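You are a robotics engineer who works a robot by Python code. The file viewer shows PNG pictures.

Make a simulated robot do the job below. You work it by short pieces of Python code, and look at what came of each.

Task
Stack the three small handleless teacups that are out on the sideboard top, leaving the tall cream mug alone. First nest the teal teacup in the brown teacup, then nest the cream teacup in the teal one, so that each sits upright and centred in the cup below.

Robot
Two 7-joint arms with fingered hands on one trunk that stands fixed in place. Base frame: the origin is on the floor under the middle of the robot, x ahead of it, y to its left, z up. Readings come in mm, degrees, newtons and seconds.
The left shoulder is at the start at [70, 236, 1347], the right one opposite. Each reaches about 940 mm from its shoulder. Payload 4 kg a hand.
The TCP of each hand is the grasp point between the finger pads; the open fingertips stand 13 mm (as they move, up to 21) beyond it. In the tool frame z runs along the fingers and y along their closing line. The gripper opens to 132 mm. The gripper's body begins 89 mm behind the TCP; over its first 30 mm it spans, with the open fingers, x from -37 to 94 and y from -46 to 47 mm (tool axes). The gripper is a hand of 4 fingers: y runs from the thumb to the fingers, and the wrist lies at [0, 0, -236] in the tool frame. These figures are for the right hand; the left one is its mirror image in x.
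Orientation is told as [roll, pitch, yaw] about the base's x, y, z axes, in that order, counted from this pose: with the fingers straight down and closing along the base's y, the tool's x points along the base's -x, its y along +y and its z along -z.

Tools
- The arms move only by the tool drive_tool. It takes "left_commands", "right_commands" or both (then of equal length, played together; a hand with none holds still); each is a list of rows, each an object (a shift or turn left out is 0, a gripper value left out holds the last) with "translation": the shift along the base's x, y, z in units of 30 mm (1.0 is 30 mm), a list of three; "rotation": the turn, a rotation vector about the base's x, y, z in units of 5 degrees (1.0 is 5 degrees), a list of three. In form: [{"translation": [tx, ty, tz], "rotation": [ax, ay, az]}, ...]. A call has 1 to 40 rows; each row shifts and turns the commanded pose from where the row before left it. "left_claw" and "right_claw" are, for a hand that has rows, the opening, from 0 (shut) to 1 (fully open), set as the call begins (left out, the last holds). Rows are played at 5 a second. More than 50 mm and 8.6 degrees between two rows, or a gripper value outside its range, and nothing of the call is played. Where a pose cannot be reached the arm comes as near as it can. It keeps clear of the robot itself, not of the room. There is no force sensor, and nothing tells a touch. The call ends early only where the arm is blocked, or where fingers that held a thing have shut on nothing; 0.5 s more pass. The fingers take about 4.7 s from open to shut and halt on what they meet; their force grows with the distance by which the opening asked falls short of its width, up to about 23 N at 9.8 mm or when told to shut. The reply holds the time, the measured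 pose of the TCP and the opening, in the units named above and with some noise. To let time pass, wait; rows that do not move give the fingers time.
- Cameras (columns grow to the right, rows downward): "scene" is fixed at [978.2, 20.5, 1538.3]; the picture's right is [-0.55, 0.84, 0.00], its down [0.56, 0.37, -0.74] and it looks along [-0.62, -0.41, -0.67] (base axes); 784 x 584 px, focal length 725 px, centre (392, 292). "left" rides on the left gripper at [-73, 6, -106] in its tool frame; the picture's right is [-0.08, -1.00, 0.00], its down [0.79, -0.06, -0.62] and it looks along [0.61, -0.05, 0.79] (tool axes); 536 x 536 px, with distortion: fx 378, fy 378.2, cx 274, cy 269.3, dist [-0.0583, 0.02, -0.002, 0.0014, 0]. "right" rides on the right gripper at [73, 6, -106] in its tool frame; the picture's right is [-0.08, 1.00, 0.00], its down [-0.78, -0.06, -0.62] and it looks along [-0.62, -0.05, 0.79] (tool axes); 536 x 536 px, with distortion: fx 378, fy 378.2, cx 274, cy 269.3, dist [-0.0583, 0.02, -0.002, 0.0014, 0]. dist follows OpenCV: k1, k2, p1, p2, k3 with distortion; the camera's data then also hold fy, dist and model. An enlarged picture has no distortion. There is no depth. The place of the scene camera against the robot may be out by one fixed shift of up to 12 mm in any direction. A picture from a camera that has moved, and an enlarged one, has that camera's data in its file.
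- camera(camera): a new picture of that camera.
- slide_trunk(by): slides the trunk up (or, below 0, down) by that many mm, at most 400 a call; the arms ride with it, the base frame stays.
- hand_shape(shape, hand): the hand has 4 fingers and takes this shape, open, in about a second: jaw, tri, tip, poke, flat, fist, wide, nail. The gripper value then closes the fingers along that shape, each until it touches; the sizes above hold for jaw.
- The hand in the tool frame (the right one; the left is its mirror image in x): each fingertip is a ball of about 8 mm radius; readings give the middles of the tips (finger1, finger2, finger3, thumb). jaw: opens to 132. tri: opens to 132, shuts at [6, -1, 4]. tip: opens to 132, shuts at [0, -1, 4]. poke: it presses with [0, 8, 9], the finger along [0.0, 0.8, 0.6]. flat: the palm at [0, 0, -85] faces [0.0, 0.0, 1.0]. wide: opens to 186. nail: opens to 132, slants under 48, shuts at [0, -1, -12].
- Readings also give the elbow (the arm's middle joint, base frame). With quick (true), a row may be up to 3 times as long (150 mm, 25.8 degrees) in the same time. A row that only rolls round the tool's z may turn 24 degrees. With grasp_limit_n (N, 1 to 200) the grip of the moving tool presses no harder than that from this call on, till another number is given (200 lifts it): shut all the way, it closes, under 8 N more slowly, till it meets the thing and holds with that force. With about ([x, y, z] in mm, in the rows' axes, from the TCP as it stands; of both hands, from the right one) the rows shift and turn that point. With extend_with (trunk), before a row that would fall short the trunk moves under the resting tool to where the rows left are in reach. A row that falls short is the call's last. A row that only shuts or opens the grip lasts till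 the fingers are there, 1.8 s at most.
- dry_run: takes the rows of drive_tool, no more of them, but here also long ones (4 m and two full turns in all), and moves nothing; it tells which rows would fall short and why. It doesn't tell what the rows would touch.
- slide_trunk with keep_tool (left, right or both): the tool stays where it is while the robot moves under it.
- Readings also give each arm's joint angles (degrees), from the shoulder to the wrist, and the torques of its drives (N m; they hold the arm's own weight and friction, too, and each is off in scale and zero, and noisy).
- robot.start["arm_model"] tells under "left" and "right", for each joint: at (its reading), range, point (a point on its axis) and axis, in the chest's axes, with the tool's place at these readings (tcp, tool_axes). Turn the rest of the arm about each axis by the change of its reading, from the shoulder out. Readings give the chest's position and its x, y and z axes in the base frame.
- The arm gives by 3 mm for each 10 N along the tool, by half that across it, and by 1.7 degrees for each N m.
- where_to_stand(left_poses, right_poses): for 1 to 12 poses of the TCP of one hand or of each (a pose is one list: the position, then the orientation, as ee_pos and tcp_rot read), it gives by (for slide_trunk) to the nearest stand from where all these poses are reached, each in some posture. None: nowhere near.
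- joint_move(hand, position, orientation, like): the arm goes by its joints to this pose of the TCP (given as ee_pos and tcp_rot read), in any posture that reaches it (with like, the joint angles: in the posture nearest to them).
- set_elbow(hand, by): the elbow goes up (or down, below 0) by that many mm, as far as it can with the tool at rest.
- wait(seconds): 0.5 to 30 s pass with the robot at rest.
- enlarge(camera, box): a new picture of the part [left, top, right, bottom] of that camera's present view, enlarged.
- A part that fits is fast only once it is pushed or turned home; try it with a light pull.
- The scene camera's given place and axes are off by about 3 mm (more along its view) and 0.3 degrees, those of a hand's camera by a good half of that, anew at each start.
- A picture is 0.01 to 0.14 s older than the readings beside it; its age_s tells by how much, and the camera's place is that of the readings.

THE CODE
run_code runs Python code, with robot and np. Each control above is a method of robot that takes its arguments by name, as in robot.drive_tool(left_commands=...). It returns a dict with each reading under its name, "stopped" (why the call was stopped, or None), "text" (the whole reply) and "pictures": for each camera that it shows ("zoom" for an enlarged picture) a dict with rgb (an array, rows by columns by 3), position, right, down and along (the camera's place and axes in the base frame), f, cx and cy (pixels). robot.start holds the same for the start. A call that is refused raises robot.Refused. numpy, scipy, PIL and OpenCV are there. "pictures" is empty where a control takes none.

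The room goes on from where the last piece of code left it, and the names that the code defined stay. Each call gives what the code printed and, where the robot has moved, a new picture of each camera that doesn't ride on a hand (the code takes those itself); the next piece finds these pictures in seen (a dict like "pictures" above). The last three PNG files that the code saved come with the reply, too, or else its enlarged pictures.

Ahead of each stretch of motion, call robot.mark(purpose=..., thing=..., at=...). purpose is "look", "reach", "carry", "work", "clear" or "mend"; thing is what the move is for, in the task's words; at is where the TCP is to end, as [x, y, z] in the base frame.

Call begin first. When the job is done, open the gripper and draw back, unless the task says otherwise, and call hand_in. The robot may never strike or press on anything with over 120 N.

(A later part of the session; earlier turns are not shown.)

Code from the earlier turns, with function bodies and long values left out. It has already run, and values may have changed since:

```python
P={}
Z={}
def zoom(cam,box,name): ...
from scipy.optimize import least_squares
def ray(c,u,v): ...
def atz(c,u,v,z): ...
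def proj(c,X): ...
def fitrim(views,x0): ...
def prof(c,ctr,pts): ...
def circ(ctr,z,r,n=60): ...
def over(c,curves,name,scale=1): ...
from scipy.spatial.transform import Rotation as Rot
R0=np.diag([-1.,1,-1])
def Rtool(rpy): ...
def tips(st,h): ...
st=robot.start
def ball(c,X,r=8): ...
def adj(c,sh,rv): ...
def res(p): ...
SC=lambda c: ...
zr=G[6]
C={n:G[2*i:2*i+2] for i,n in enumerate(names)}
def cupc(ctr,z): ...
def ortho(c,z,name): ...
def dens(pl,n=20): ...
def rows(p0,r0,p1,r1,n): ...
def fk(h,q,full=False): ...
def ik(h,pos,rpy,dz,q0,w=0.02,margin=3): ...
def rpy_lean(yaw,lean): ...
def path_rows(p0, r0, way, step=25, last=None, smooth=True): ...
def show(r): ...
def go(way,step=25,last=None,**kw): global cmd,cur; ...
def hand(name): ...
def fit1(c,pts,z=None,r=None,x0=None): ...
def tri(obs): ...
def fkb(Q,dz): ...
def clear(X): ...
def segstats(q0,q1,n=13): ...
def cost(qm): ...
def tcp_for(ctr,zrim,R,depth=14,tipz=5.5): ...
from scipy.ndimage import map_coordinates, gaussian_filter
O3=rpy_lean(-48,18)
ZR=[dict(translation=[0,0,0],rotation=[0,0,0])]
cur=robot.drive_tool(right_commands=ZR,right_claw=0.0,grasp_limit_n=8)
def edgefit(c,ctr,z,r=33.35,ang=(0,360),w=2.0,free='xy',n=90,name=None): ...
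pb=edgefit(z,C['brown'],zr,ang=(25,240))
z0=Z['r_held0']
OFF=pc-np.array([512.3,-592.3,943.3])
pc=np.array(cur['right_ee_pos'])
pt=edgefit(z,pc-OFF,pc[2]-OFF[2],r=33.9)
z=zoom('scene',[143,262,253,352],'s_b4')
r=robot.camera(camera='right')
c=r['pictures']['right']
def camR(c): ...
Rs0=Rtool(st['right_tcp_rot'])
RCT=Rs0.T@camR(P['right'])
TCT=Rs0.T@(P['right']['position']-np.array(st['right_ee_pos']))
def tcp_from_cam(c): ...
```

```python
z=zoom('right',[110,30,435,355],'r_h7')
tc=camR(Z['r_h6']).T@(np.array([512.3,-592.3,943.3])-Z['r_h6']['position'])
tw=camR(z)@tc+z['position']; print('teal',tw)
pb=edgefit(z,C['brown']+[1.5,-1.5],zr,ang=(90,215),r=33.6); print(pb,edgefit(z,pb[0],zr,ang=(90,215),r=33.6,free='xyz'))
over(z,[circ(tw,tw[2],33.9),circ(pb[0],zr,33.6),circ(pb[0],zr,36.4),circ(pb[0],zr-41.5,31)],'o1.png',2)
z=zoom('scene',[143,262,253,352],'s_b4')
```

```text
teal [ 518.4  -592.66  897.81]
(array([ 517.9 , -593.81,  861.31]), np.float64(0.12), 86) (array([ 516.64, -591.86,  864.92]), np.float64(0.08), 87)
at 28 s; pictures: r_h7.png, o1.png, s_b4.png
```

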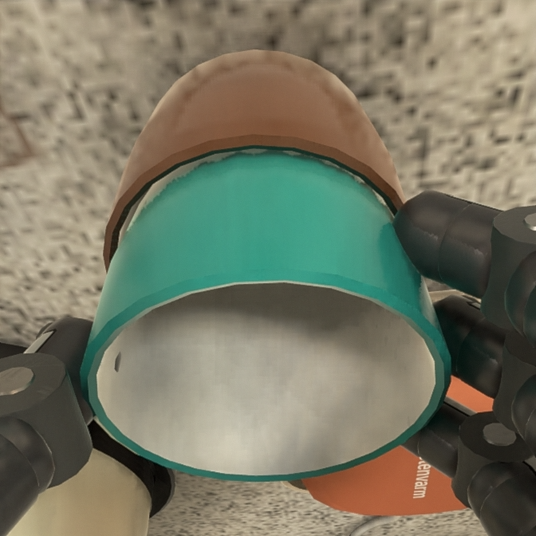

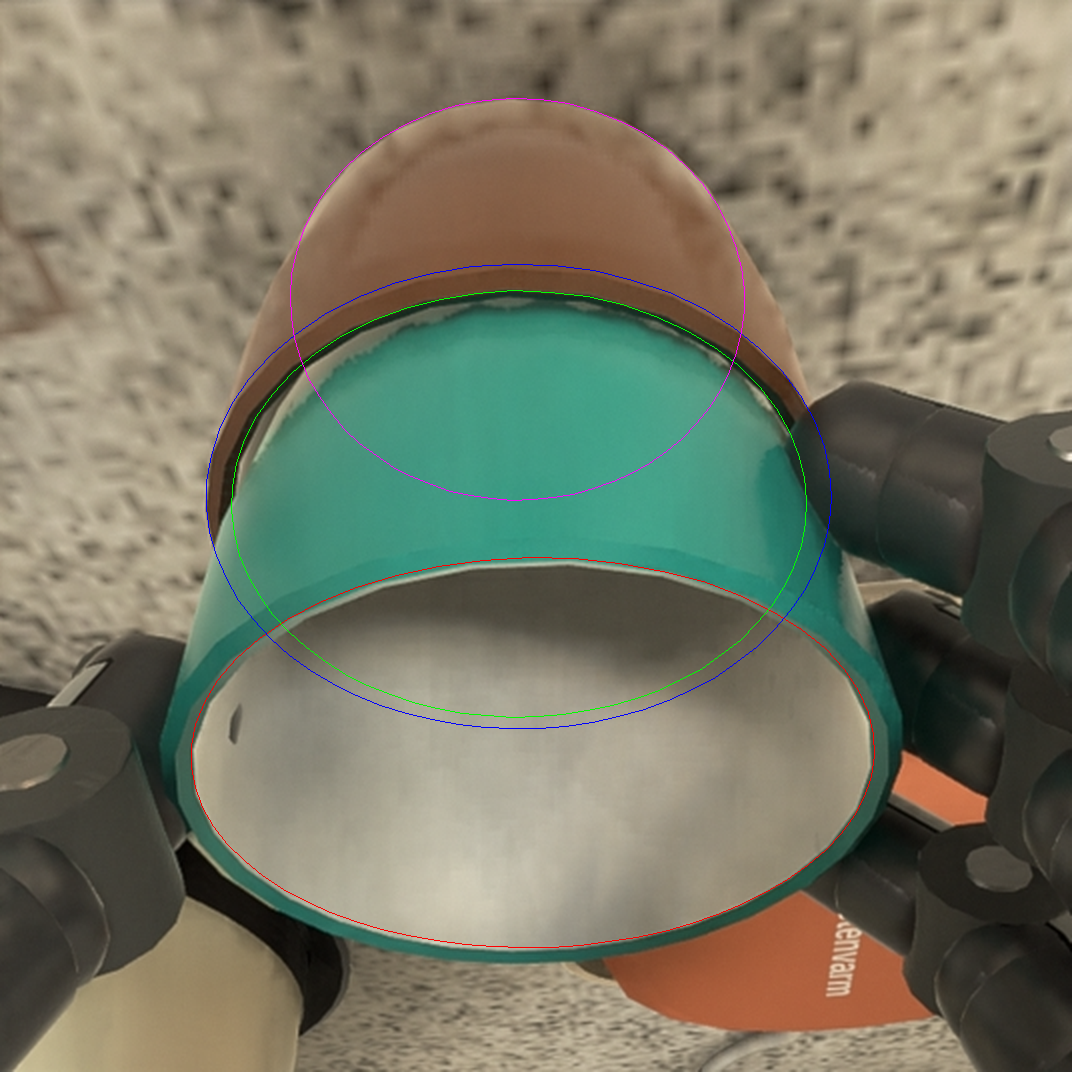

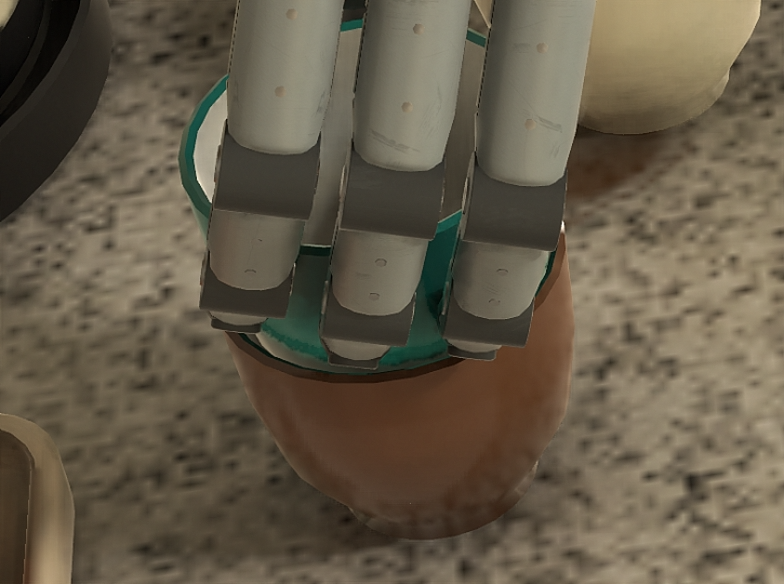

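```python
def nudge(d,n=2,**kw):
    global cur
    cur=robot.drive_tool(right_commands=[dict(translation=(np.array(d)/n/30).tolist()) for _ in range(n)],**kw); show(cur)
nudge([-0.5,-0.8,-6.0])
z=zoom('right',[110,30,435,355],'r_h8')
tw=camR(z)@tc+z['position']; print('teal',tw)
pb=edgefit(z,C['brown']+[1,-1],zr,ang=(90,205),r=33.6); print(pb)
over(z,[circ(tw,tw[2],33.9),circ(pb[0],zr,33.6),circ(pb[0],zr-41.5,31)],'o1.png',2)
z=zoom('scene',[143,262,253,352],'s_b5'); over(SC(z),[circ(C['brown'],zr,36.4),circ(C['brown'],zr+30,36.4)],'s_b5.png')
```

```text
None {'clock': 28.5, 'right_ee_pos': [518.8, -590.7, 882.4], 'right_tcp_rot': [-0.4, -17.9, -47.7], 'right_width': 59.8, 'right_fingertips': [[23.5, 33.0, 4.2], [-0.4, 39.5, 4.9], [-23.0, 32.5, 4.9], [0.6, -42.6, 3.9]], 'right_joint angles': [98.1, 74.9, -116.4, 89.0, -63.1, -13.7, 61.0], 'right_joint torques': [13.44, -1.57, 7.51, -1.34, 0.66, -0.22, 0.11], 'right_elbow': [188.8, -562.8, 1272.0], 'chest position': [6.0, -2.7, 1272.7]}
teal [ 517.74 -593.3   891.17]
(array([ 517.01, -593.65,  861.31]), np.float64(0.12), 89)
at 29 s; pictures: scene, r_h8.png, o1.png, s_b5.png
```

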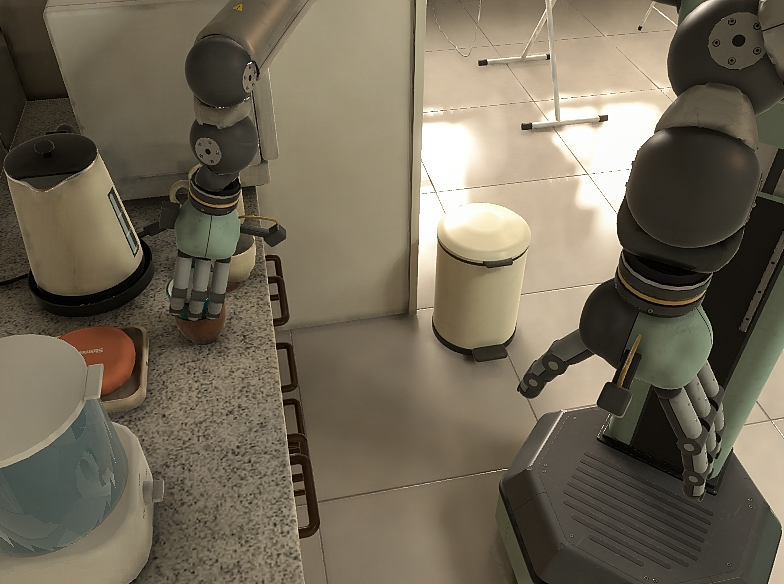

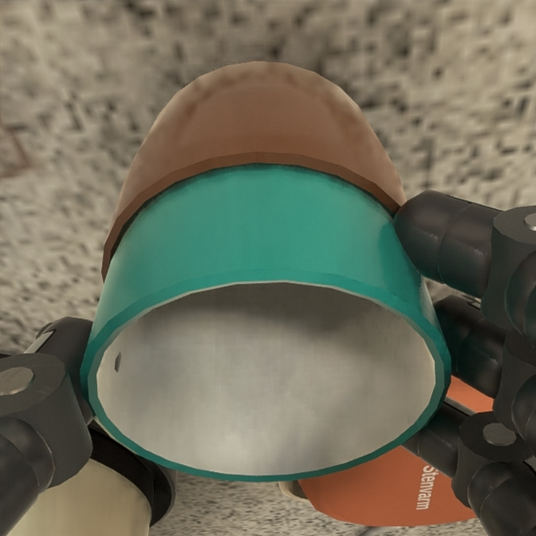

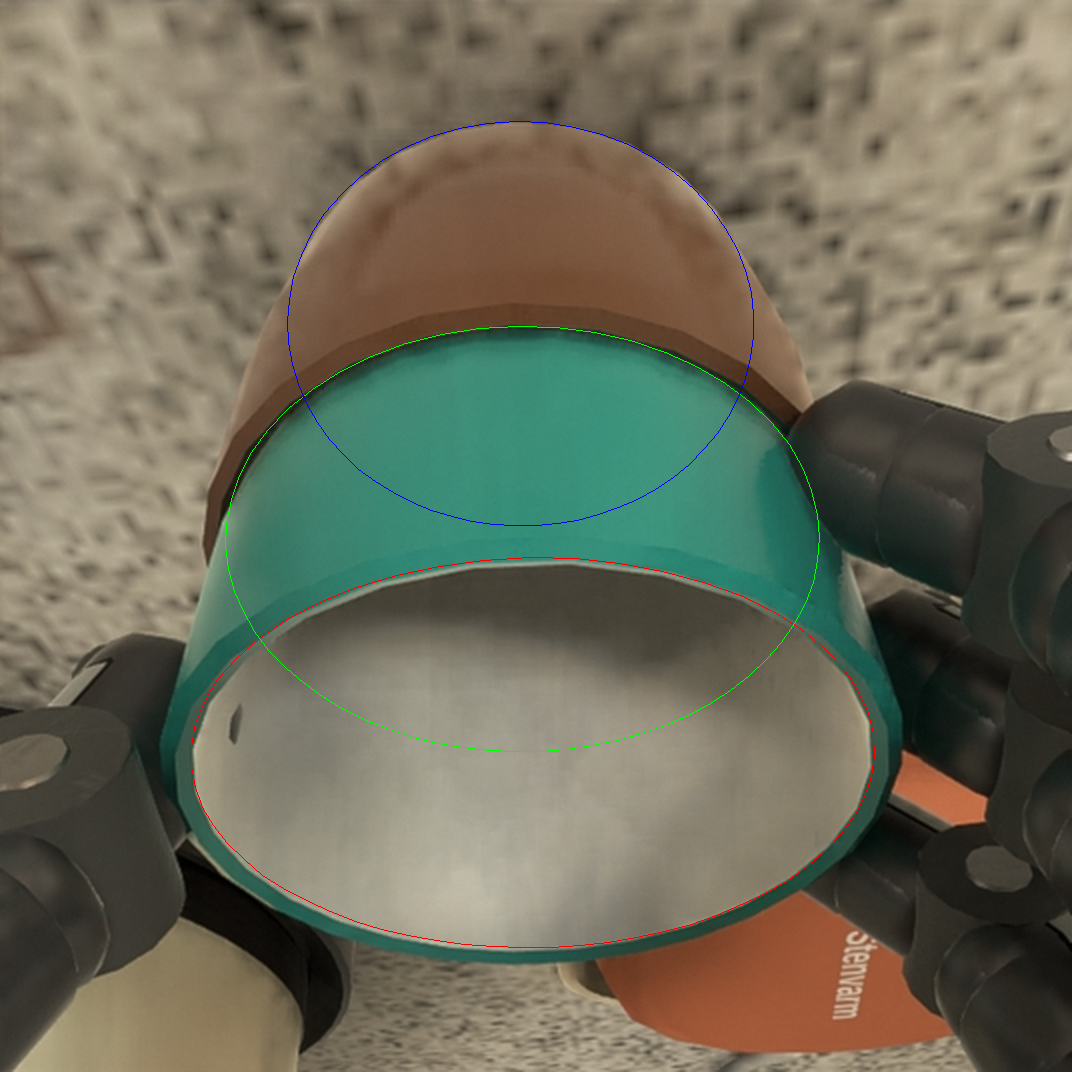

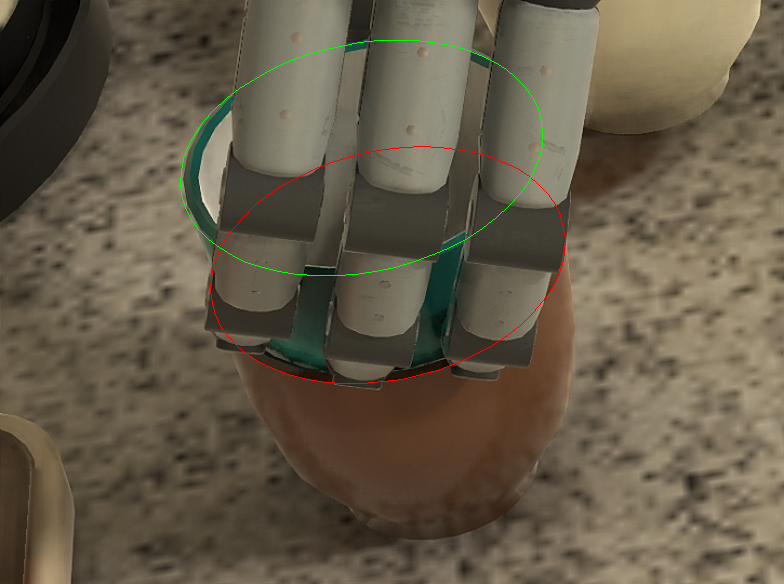

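```python
robot.mark(purpose='clear',thing='teal teacup',at=[516,-588,925])
cur=robot.drive_tool(right_commands=ZR,right_claw=0.70); show(cur)
z=zoom('right',[110,30,435,355],'r_h9'); over(z,[circ(tw,tw[2],33.9)],'r_h9.png',2)
z=zoom('scene',[143,215,281,352],'s_b6'); over(SC(z),[circ(C['brown'],zr,36.4),circ(C['brown'],zr+30,36.4),circ(C['cream'],zr,36.4)],'s_b6.png')
cmd=(np.array(cur['right_ee_pos']),np.array(cur['right_tcp_rot']))
for lean in [6,10,18]:
    o=rpy_lean(-48,lean); pg=tcp_for(C['cream'],zr,Rtool(o),13)
    W=[cmd,([515,-587,925],O3),(pg+[0,0,65],o),(pg,o),(pg+[10,4,90],o),([517,-591,962],o),([517,-591,912],o),([505,-578,990],o)]
    print(lean,robot.dry_run(right_commands=sum([rows(*a,*b,5) for a,b in zip(W[:-1],W[1:])],[]))['text'].split('\n')[0])
```

```text
None {'clock': 30.1, 'right_ee_pos': [518.8, -590.6, 882.9], 'right_tcp_rot': [-0.4, -17.9, -47.8], 'right_width': 90.9, 'right_fingertips': [[22.7, 53.9, 6.8], [-0.3, 54.4, 4.5], [-23.8, 53.3, 6.7], [-0.5, -56.3, 3.9]], 'right_joint angles': [98.1, 74.9, -116.3, 89.0, -63.1, -13.7, 61.0], 'right_joint torques': [13.38, -1.73, 7.42, -1.51, 0.52, -0.18, 0.1], 'right_elbow': [189.6, -562.9, 1274.9], 'chest position': [5.8, -2.5, 1272.7]}
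6 every row is in reach
10 every row is in reach
18 every row is in reach
at 30 s; pictures: scene, r_h9.png, s_b6.png
```

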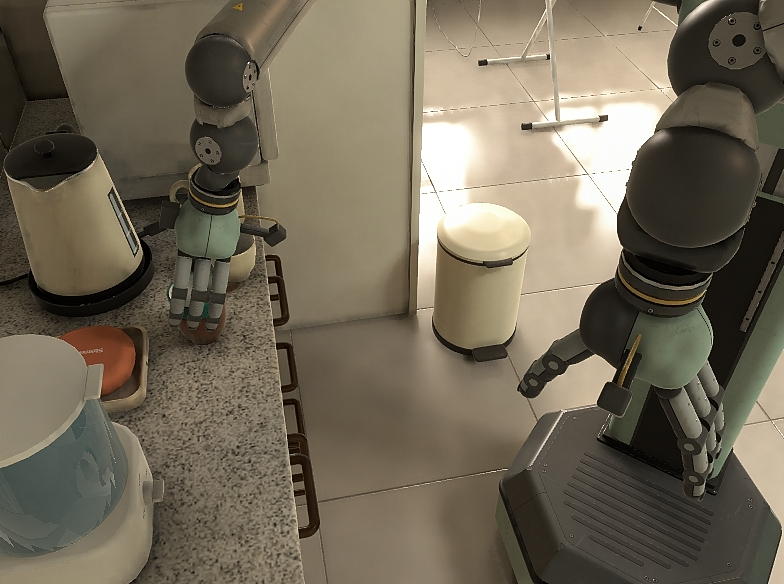

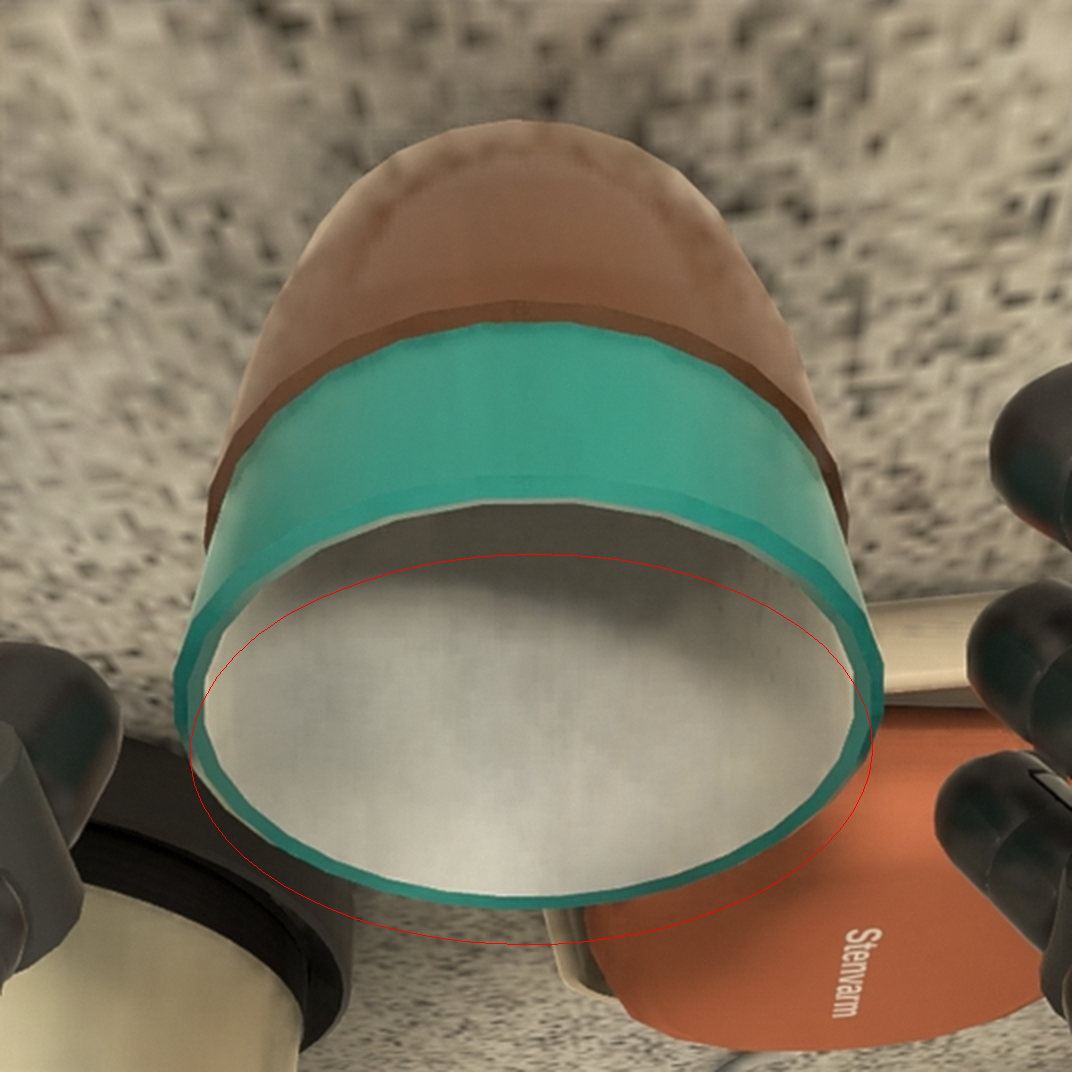

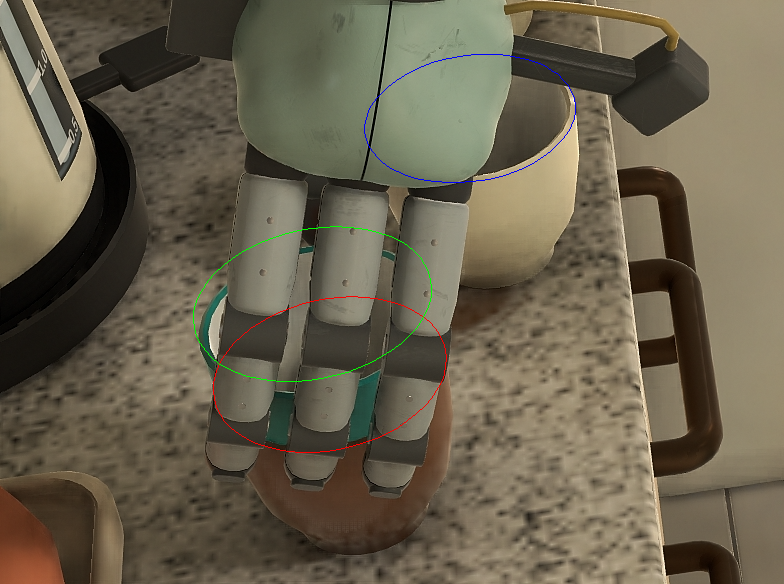

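```python
print(edgefit(Z['r_h9'],tw,tw[2]-8,r=33.9,free='xyz'))
O4=rpy_lean(-48,6); R4=Rtool(O4); PG2=tcp_for(C['cream'],zr,R4,10.5,4.5); print(PG2)
robot.mark(purpose='reach',thing='cream teacup',at=PG2.round().tolist())
way=[([516,-588,922],O3),([490,-600,930],rpy_lean(-48,15)),(PG2+[12,5,68],O4),(PG2+[0,0,42],O4)]
d=robot.dry_run(right_commands=path_rows(*cmd,way,24))['text']; print(d)
if d.startswith('every'):
    go(way,step=24)
    h=hand('h10'); over(h,[circ(C['cream'],zr,36.4),circ(C['cream'],zr,33.4)],'h10.png',2)
    z=zoom('scene',[143,215,281,352],'s_b7'); over(SC(z),[circ(C['brown'],zr,36.4),circ(C['brown'],zr+22,36.4),circ(C['cream'],zr,36.4)],'s_b7.png')
```

```text
(array([ 517.68, -593.61,  884.29]), np.float64(0.13), 90)
[ 394.85 -644.24  855.28]
every row is in reach
right fingertips at the last pose, as now bent (base frame): [[419.0, -592.0, 888.0], [435.0, -609.0, 892.0], [450.0, -626.0, 893.0], [353.0, -682.0, 893.0]]
10 rows
None {'clock': 32.5, 'right_ee_pos': [393.1, -644.4, 896.2], 'right_tcp_rot': [0.1, -6.2, -47.9], 'right_width': 91.4, 'right_fingertips': [[22.7, 53.9, 6.8], [-0.3, 54.4, 4.5], [-23.8, 53.3, 6.7], [-0.5, -56.3, 3.9]], 'right_joint angles': [100.3, 91.4, -111.2, 90.0, -74.6, -4.9, 46.2], 'right_joint torques': [8.19, -2.23, 7.79, -1.2, 0.43, -0.07, 0.04], 'right_elbow': [92.0, -585.0, 1264.6], 'chest position': [5.1, -2.9, 1272.7]}
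at 32 s; pictures: scene, h10.png, s_b7.png
```

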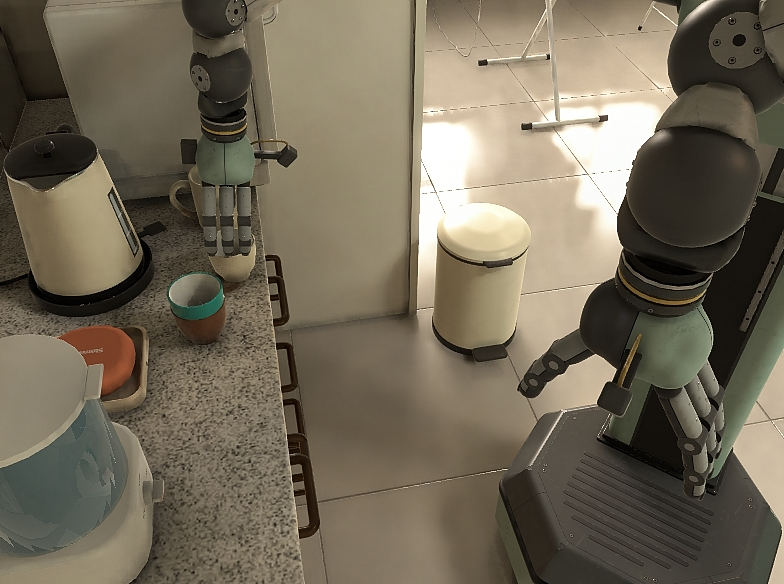

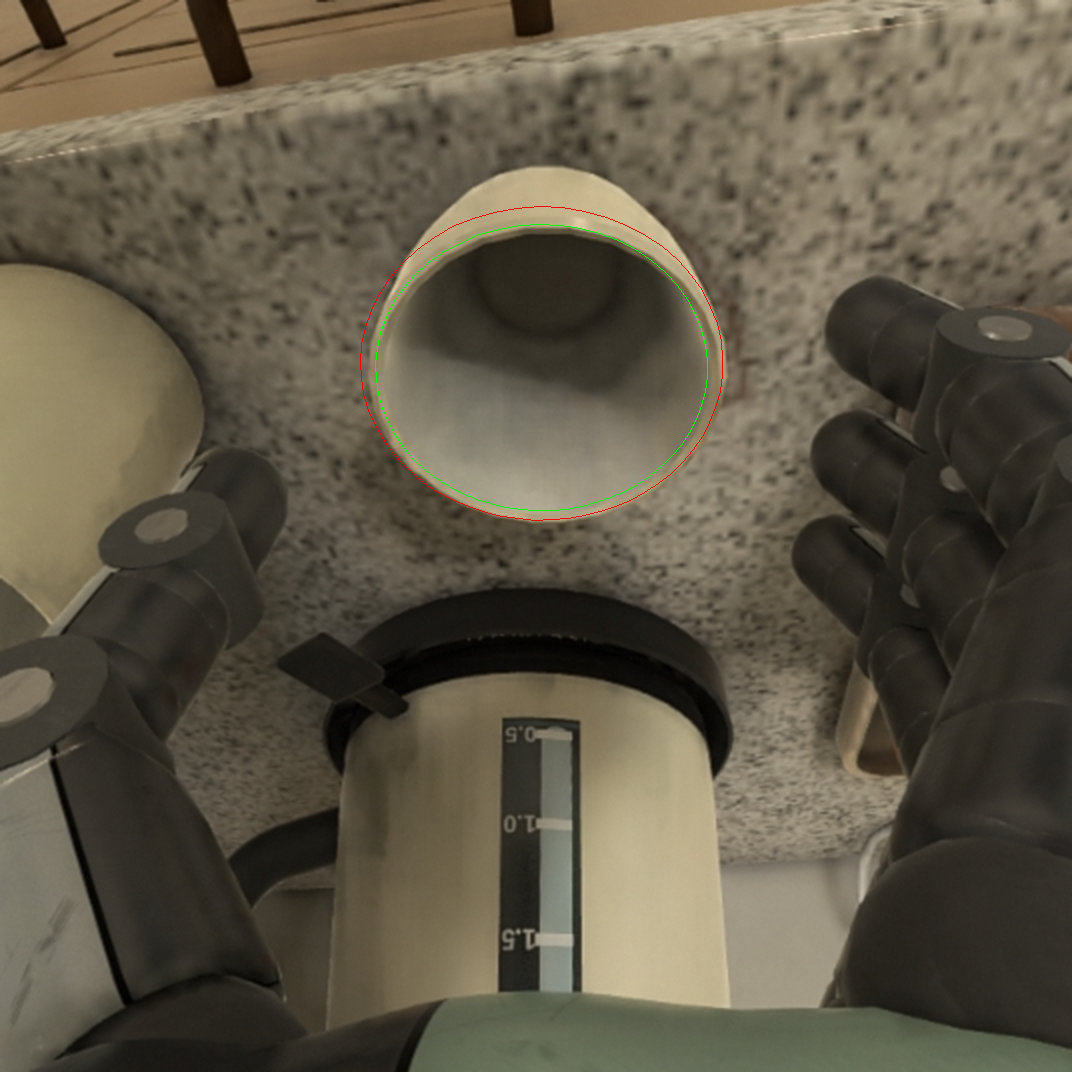

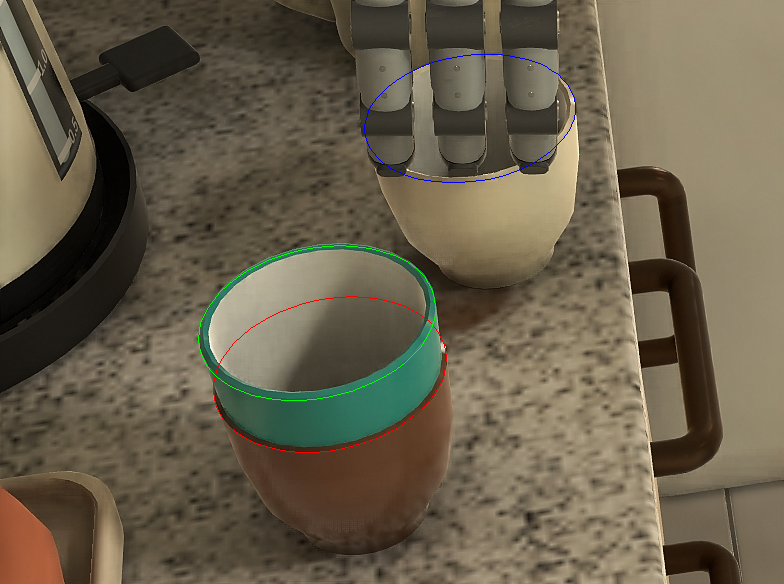

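```python
z=zoom('right',[165,70,380,285],'r_c1'); e=edgefit(z,C['cream']+[1,0],zr,r=33.35,free='xyz'); print(e, edgefit(z,C['cream']+[1,0],zr))
C['cream2']=np.array([395.6,-645.4]); PG2=tcp_for(C['cream2'],zr-0.5,R4,10.5,4.5)
cmd=(np.array(cur['right_ee_pos']),np.array(cur['right_tcp_rot']))
go([(PG2,O4)],step=14,last=5)
h=hand('h11'); over(h,[circ(C['cream2'],zr,36.4),circ(C['cream2'],zr,33.4)],'h11.png',2); print(tips(cur,'right'))
```

```text
(array([ 396.62, -646.17,  860.11]), np.float64(0.07), 85) (array([ 396.04, -645.28,  861.31]), np.float64(0.28), 90)
5 rows
None {'clock': 34.0, 'right_ee_pos': [394.9, -645.4, 855.7], 'right_tcp_rot': [-0.1, -5.8, -48.3], 'right_width': 91.4, 'right_fingertips': [[22.7, 53.9, 6.8], [-0.3, 54.4, 4.5], [-23.8, 53.3, 6.7], [-0.5, -56.3, 3.9]], 'right_joint angles': [95.1, 88.6, -114.2, 86.9, -66.8, -3.2, 46.6], 'right_joint torques': [9.29, -1.0, 7.7, -1.27, 0.19, 0.02, 0.04], 'right_elbow': [110.2, -586.2, 1265.6], 'chest position': [5.2, -2.8, 1272.7]}
[[ 420.57 -593.21  846.55]
 [ 436.02 -609.79  851.16]
 [ 450.9  -628.14  851.35]
 [ 353.45 -683.52  851.97]]
at 34 s; pictures: scene, r_c1.png, h11.png
```

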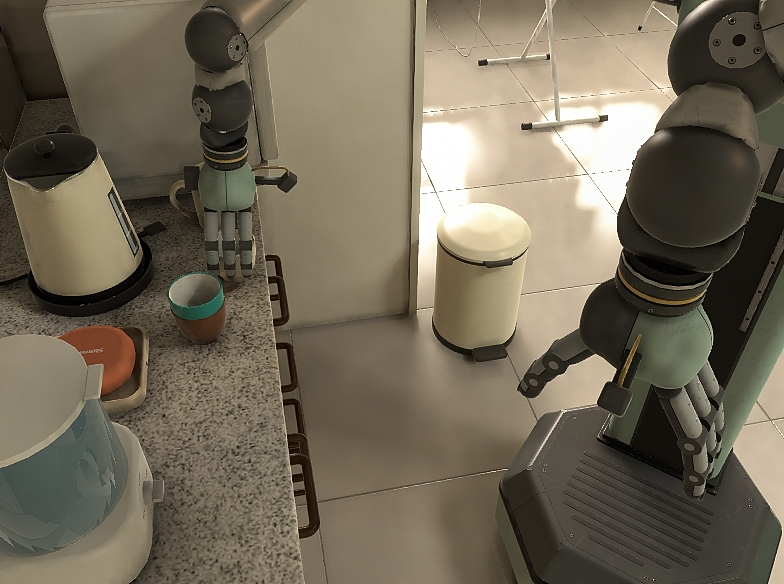

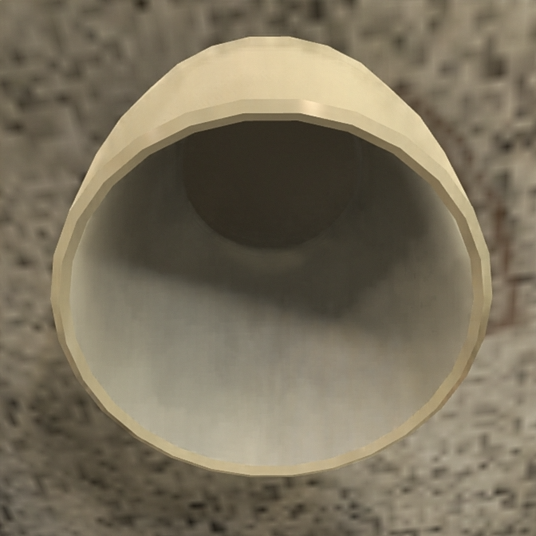

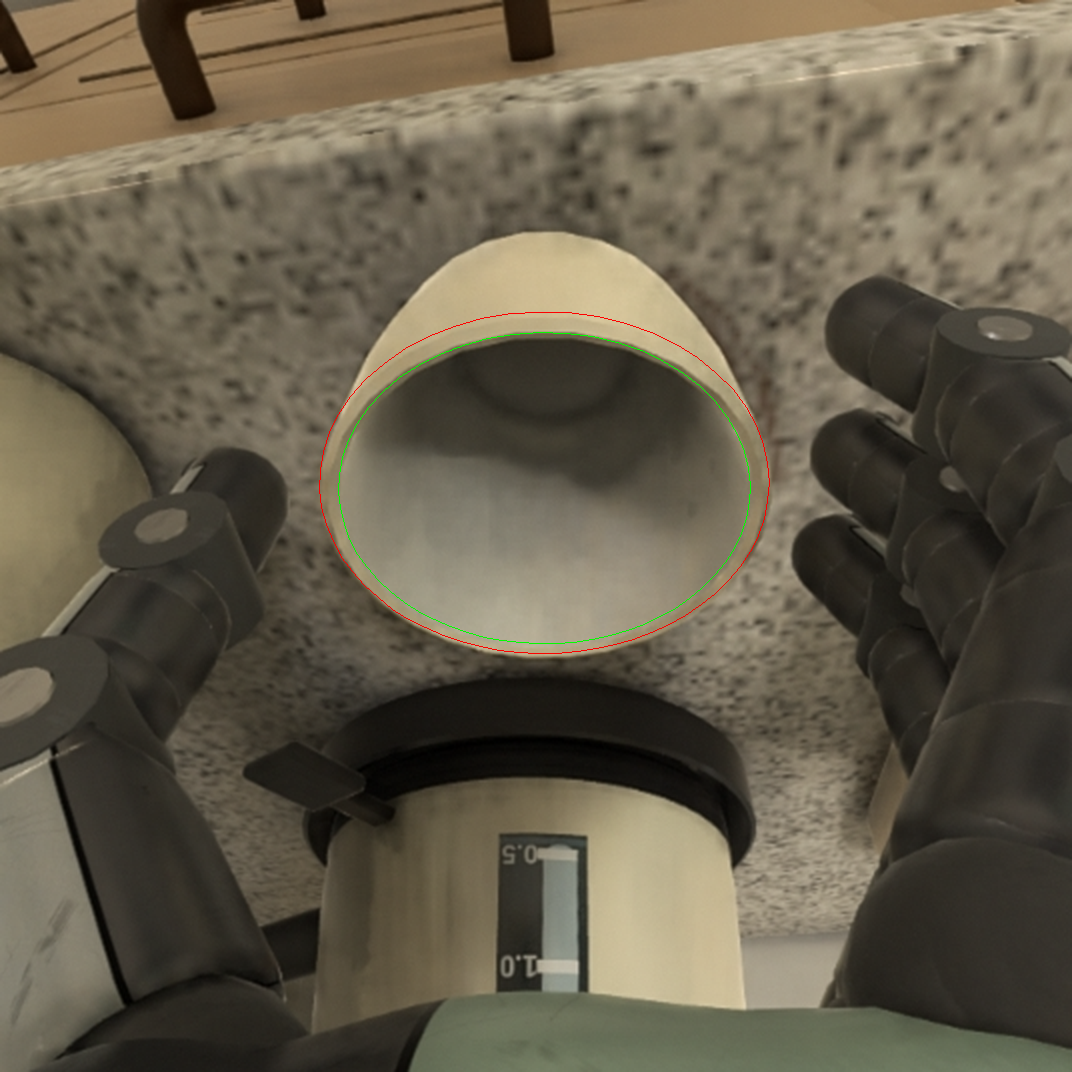

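```python
cur=robot.drive_tool(right_commands=ZR,right_claw=0.0,grasp_limit_n=8); show(cur)
z=zoom('right',[110,30,435,355],'r_c2'); e=edgefit(z,C['cream2'],zr); print(e,edgefit(z,C['cream2'],zr,free='xyz'))
over(z,[circ(e[0],zr,33.35),circ(e[0],zr-41.5,31)],'r_c2.png',2); print(tips(cur,'right'))
z=zoom('scene',[143,262,253,352],'s_b8'); print(edgefit(SC(z),C['brown'],zr+23,r=33.5,name='s_b8.png'))
```

```text
None {'clock': 36.7, 'right_ee_pos': [395.1, -645.4, 855.6], 'right_tcp_rot': [0.0, -5.7, -48.3], 'right_width': 59.4, 'right_fingertips': [[23.6, 31.9, 4.4], [0.1, 38.5, 4.9], [-22.3, 32.3, 5.9], [-0.4, -44.0, 3.0]], 'right_joint angles': [95.1, 88.6, -114.2, 86.9, -66.8, -3.2, 46.6], 'right_joint torques': [8.94, -0.99, 7.95, -1.45, 0.38, -0.1, 0.09], 'right_elbow': [110.2, -586.2, 1265.6], 'chest position': [5.3, -2.9, 1272.7]}
(array([ 397.05, -645.65,  861.31]), np.float64(0.45), 73) (array([ 394.03, -644.44,  864.61]), np.float64(0.26), 75)
[[ 403.59 -606.97  848.88]
 [ 424.1  -620.08  850.71]
 [ 434.37 -640.92  851.94]
 [ 362.71 -675.19  852.65]]
(array([ 516.9 , -592.21,  884.31]), np.float64(0.12), 90)
at 37 s; pictures: scene, r_c2.png, s_b8.png
```

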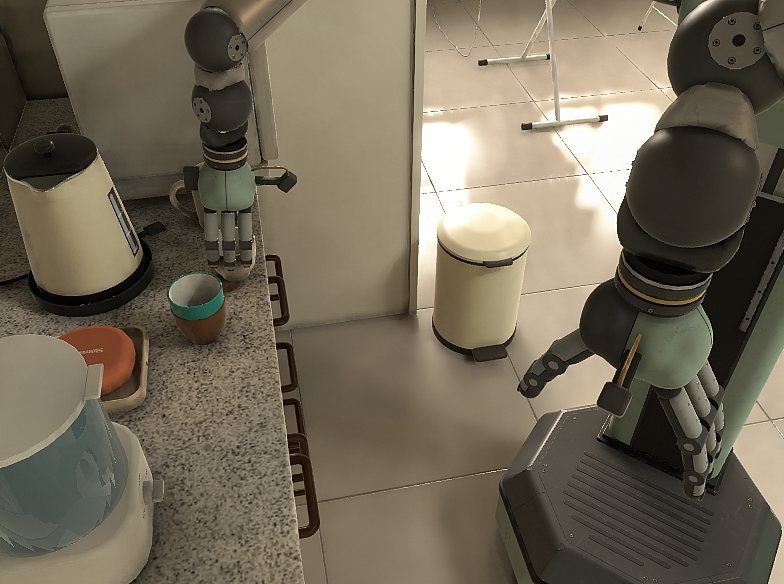

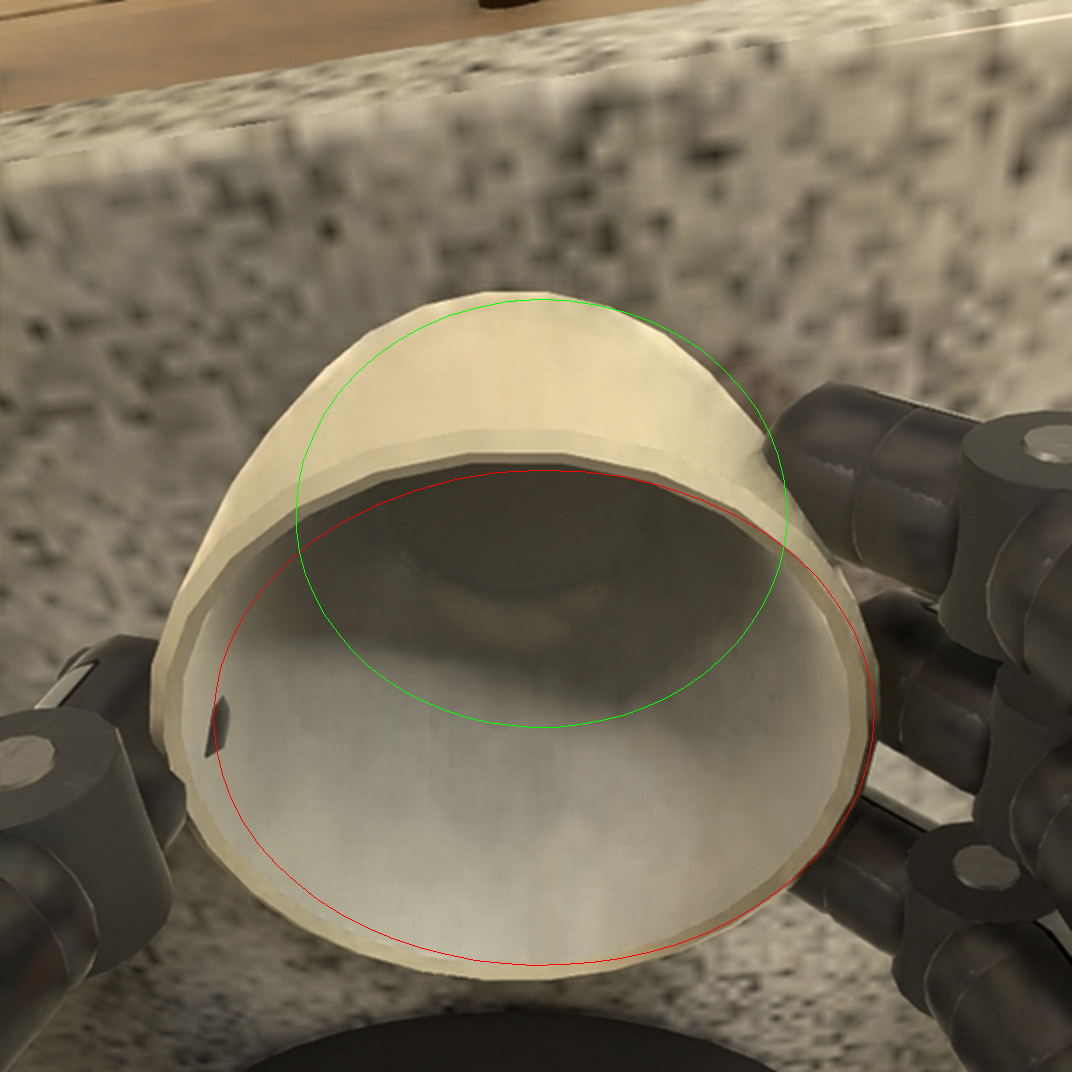

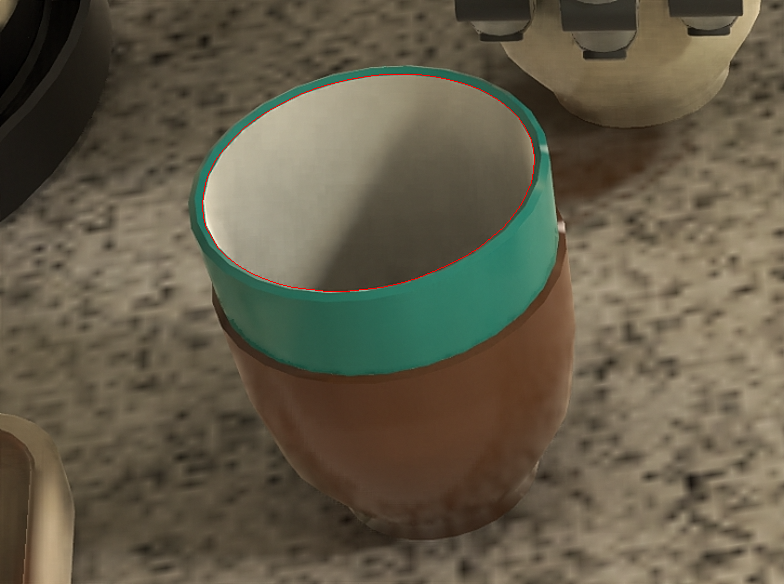

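```python
pts=np.array([(182,715),(215,610),(290,518),(380,478),(520,462),(655,480),(740,520),(820,603),(851,700),(830,800),(765,885),(660,945),(520,968),(380,945),(260,880),(200,795)])/2-0.25
z=Z['r_c2']; f=fit1(z,pts,z=zr); print(f); cw=np.r_[f[0][:2],zr]; cc=camR(z).T@(cw-z['position'])
pc=np.array(cur['right_ee_pos']); O4=np.array(cur['right_tcp_rot']); cmd=(pc,O4); OFF=pc-cw; print(OFF)
zt=zr+23; PP=np.r_[C['brown'],zt+23]+OFF; PA=np.r_[C['brown'],zt+78]+OFF
robot.mark(purpose='carry',thing='cream teacup',at=PP.round().tolist())
way=[(pc+[2,1,50],O4),(pc+[22,9,97],O4),(PA+[-55,-24,5],O4),(PA,O4)]
d=robot.dry_run(right_commands=path_rows(*cmd,way,24))['text']; print(d)
if d.startswith('every'):
    go(way,step=24)
    z=zoom('right',[110,0,435,325],'r_c3'); cw=camR(z)@cc+z['position']; print('cream',cw)
    pb=edgefit(z,C['brown'],zt,ang=(60,205),r=33.6); print('teal',pb)
    over(z,[circ(cw,cw[2],33.35),circ(cw,cw[2]-41.5,31),circ(pb[0],zt,33.6)],'r_c3.png',2)
    z=zoom('scene',[120,200,280,355],'s_b9'); over(SC(z),[circ(C['brown'],zt,36.4),circ(C['brown'],zt+78,36.4),circ(C['brown'],zt+78-61.5,21)],'s_b9.png')
```

```text
(array([ 394.67, -647.02,   33.98]), np.float64(0.31))
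[ 0.43  1.62 -5.71]
every row is in reach
right fingertips at the last pose, as now bent (base frame): [[527.0, -552.0, 949.0], [549.0, -564.0, 951.0], [559.0, -586.0, 954.0], [487.0, -619.0, 953.0]]
11 rows
None {'clock': 39.4, 'right_ee_pos': [519.9, -589.7, 954.4], 'right_tcp_rot': [-0.1, -5.8, -48.3], 'right_width': 59.4, 'right_fingertips': [[23.5, 29.5, 5.3], [0.2, 37.8, 5.7], [-23.0, 32.3, 5.5], [-0.1, -44.4, 4.4]], 'right_joint angles': [108.5, 69.8, -116.8, 76.9, -78.7, 3.4, 54.8], 'right_joint torques': [14.88, -6.36, 7.5, -1.73, 0.17, -0.05, 0.1], 'right_elbow': [214.0, -548.9, 1307.6], 'chest position': [4.9, -2.7, 1272.3]}
cream [ 518.24 -592.68  961.36]
teal (array([ 515.4 , -592.59,  884.31]), np.float64(0.21), 75)
at 39 s; pictures: scene, r_c3.png, s_b9.png
```

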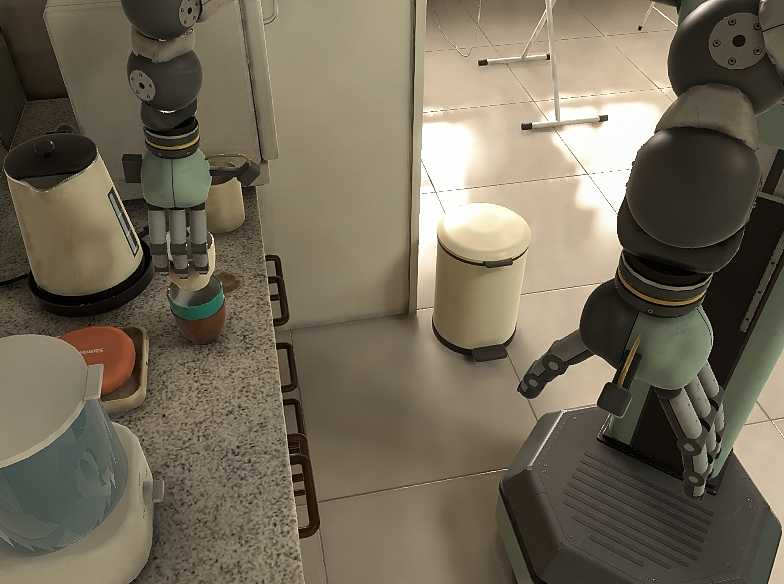

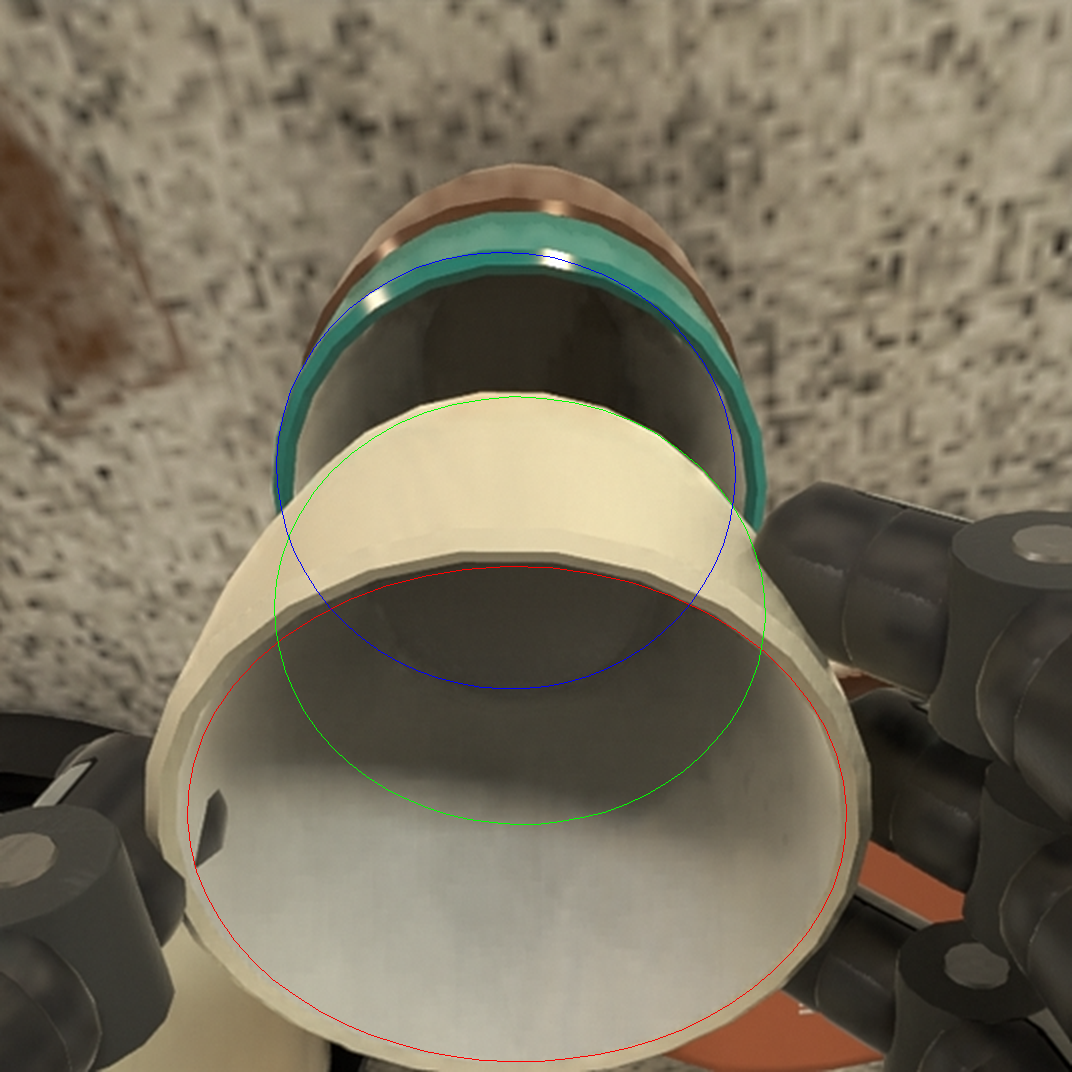

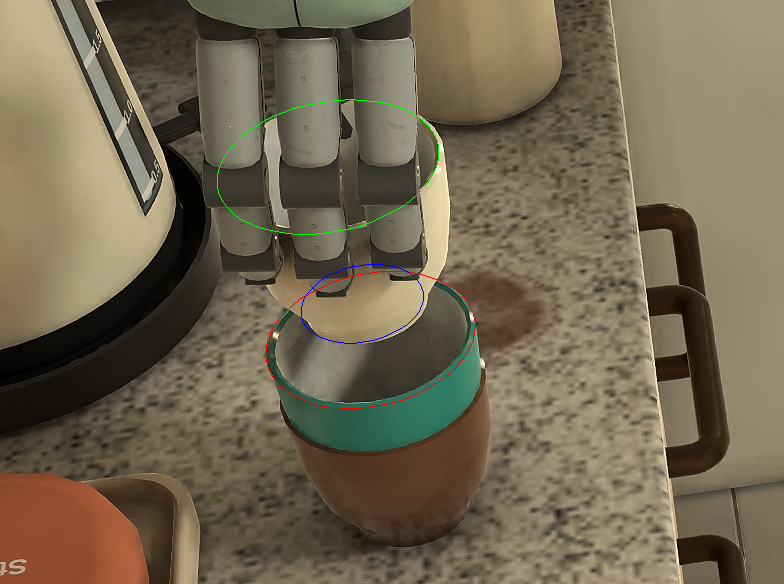

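```python
z=Z['r_c3']
tp=np.array([(295,465),(312,395),(345,345),(395,303),(470,273),(530,270),(600,283),(655,313),(700,358),(730,410),(747,480)])/2-.25
cp=np.array([(177,800),(200,725),(240,665),(290,620),(375,578),(470,561),(560,561),(650,579),(730,617),(800,685),(842,770),(840,850),(795,945),(720,1010),(620,1052),(400,1050),(290,1003),(205,910)])/2-.25
ft=fit1(z,tp,z=zt); fc=fit1(z,cp,z=cw[2]); print(ft,fc,fit1(z,cp,r=33.98,x0=960))
def fit5(c,pts,r,x0):
    D=np.array([ray(c,*uv) for uv in pts]); o=np.array(c['position'])
    def res(p):
        n=np.r_[np.tan(np.radians(p[3:5])),1]; X=o+D*(((p[:3]-o)@n)/(D@n))[:,None]; return np.linalg.norm(X-p[:3],axis=1)-r
    s=least_squares(res,np.r_[x0,0,0]); return s.x,np.std(s.fun).round(2)
print(fit5(z,cp,33.98,cw),fit5(Z['r_c2'],pts,33.98,[395,-647,861]))
```

```text
(array([ 517.99, -592.84,   33.35]), np.float64(0.12)) (array([ 517.72, -592.92,   33.91]), np.float64(0.25)) (array([ 517.82, -593.05,  961.19]), np.float64(0.25))
(array([ 518.17, -593.32,  960.57,    0.1 ,    1.21]), np.float64(0.12)) (array([ 395.02, -647.34,  860.62,   -0.13,    1.11]), np.float64(0.23))
at 39 s; pictures: none, as the robot has not moved
```

```python
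cw=np.r_[fc[0][:2],cw[2]]; cc=camR(z).T@(cw-z['position'])
pc=np.array(cur['right_ee_pos']); O4=np.array(cur['right_tcp_rot']); cmd=(pc,O4)
go([(pc+[0.2,-0.1,-(cw[2]-zt-30)],O4)],step=12,last=4)
z=zoom('right',[110,30,435,355],'r_c4'); cw=camR(z)@cc+z['position']; print('cream',cw)
pb=edgefit(z,ft[0],zt,ang=(90,195),r=33.6,w=1.5); print('teal',pb)
over(z,[circ(cw,cw[2],33.9),circ(pb[0],zt,33.6)],'r_c4.png',2)
z=zoom('scene',[128,245,263,352],'s_b10'); over(SC(z),[circ(C['brown'],zt,36.4),circ(C['brown'],zt+30,36.4),circ(C['brown'],zr-61.5,21)],'s_b10.png')
```

```text
6 rows
None {'clock': 41.1, 'right_ee_pos': [519.3, -591.0, 911.2], 'right_tcp_rot': [-0.1, -5.8, -48.3], 'right_width': 59.4, 'right_fingertips': [[23.5, 29.5, 5.3], [0.2, 37.8, 5.7], [-23.0, 32.3, 5.5], [-0.1, -44.4, 4.4]], 'right_joint angles': [102.2, 69.2, -117.0, 75.8, -72.4, 3.0, 55.2], 'right_joint torques': [15.12, -3.31, 7.14, -1.68, 0.43, 0.02, 0.07], 'right_elbow': [218.3, -549.4, 1290.9], 'chest position': [4.9, -2.8, 1272.3]}
cream [ 517.9  -593.05  916.58]
teal (array([ 517.55, -592.98,  884.31]), np.float64(0.18), 86)
at 41 s; pictures: scene, r_c4.png, s_b10.png
```

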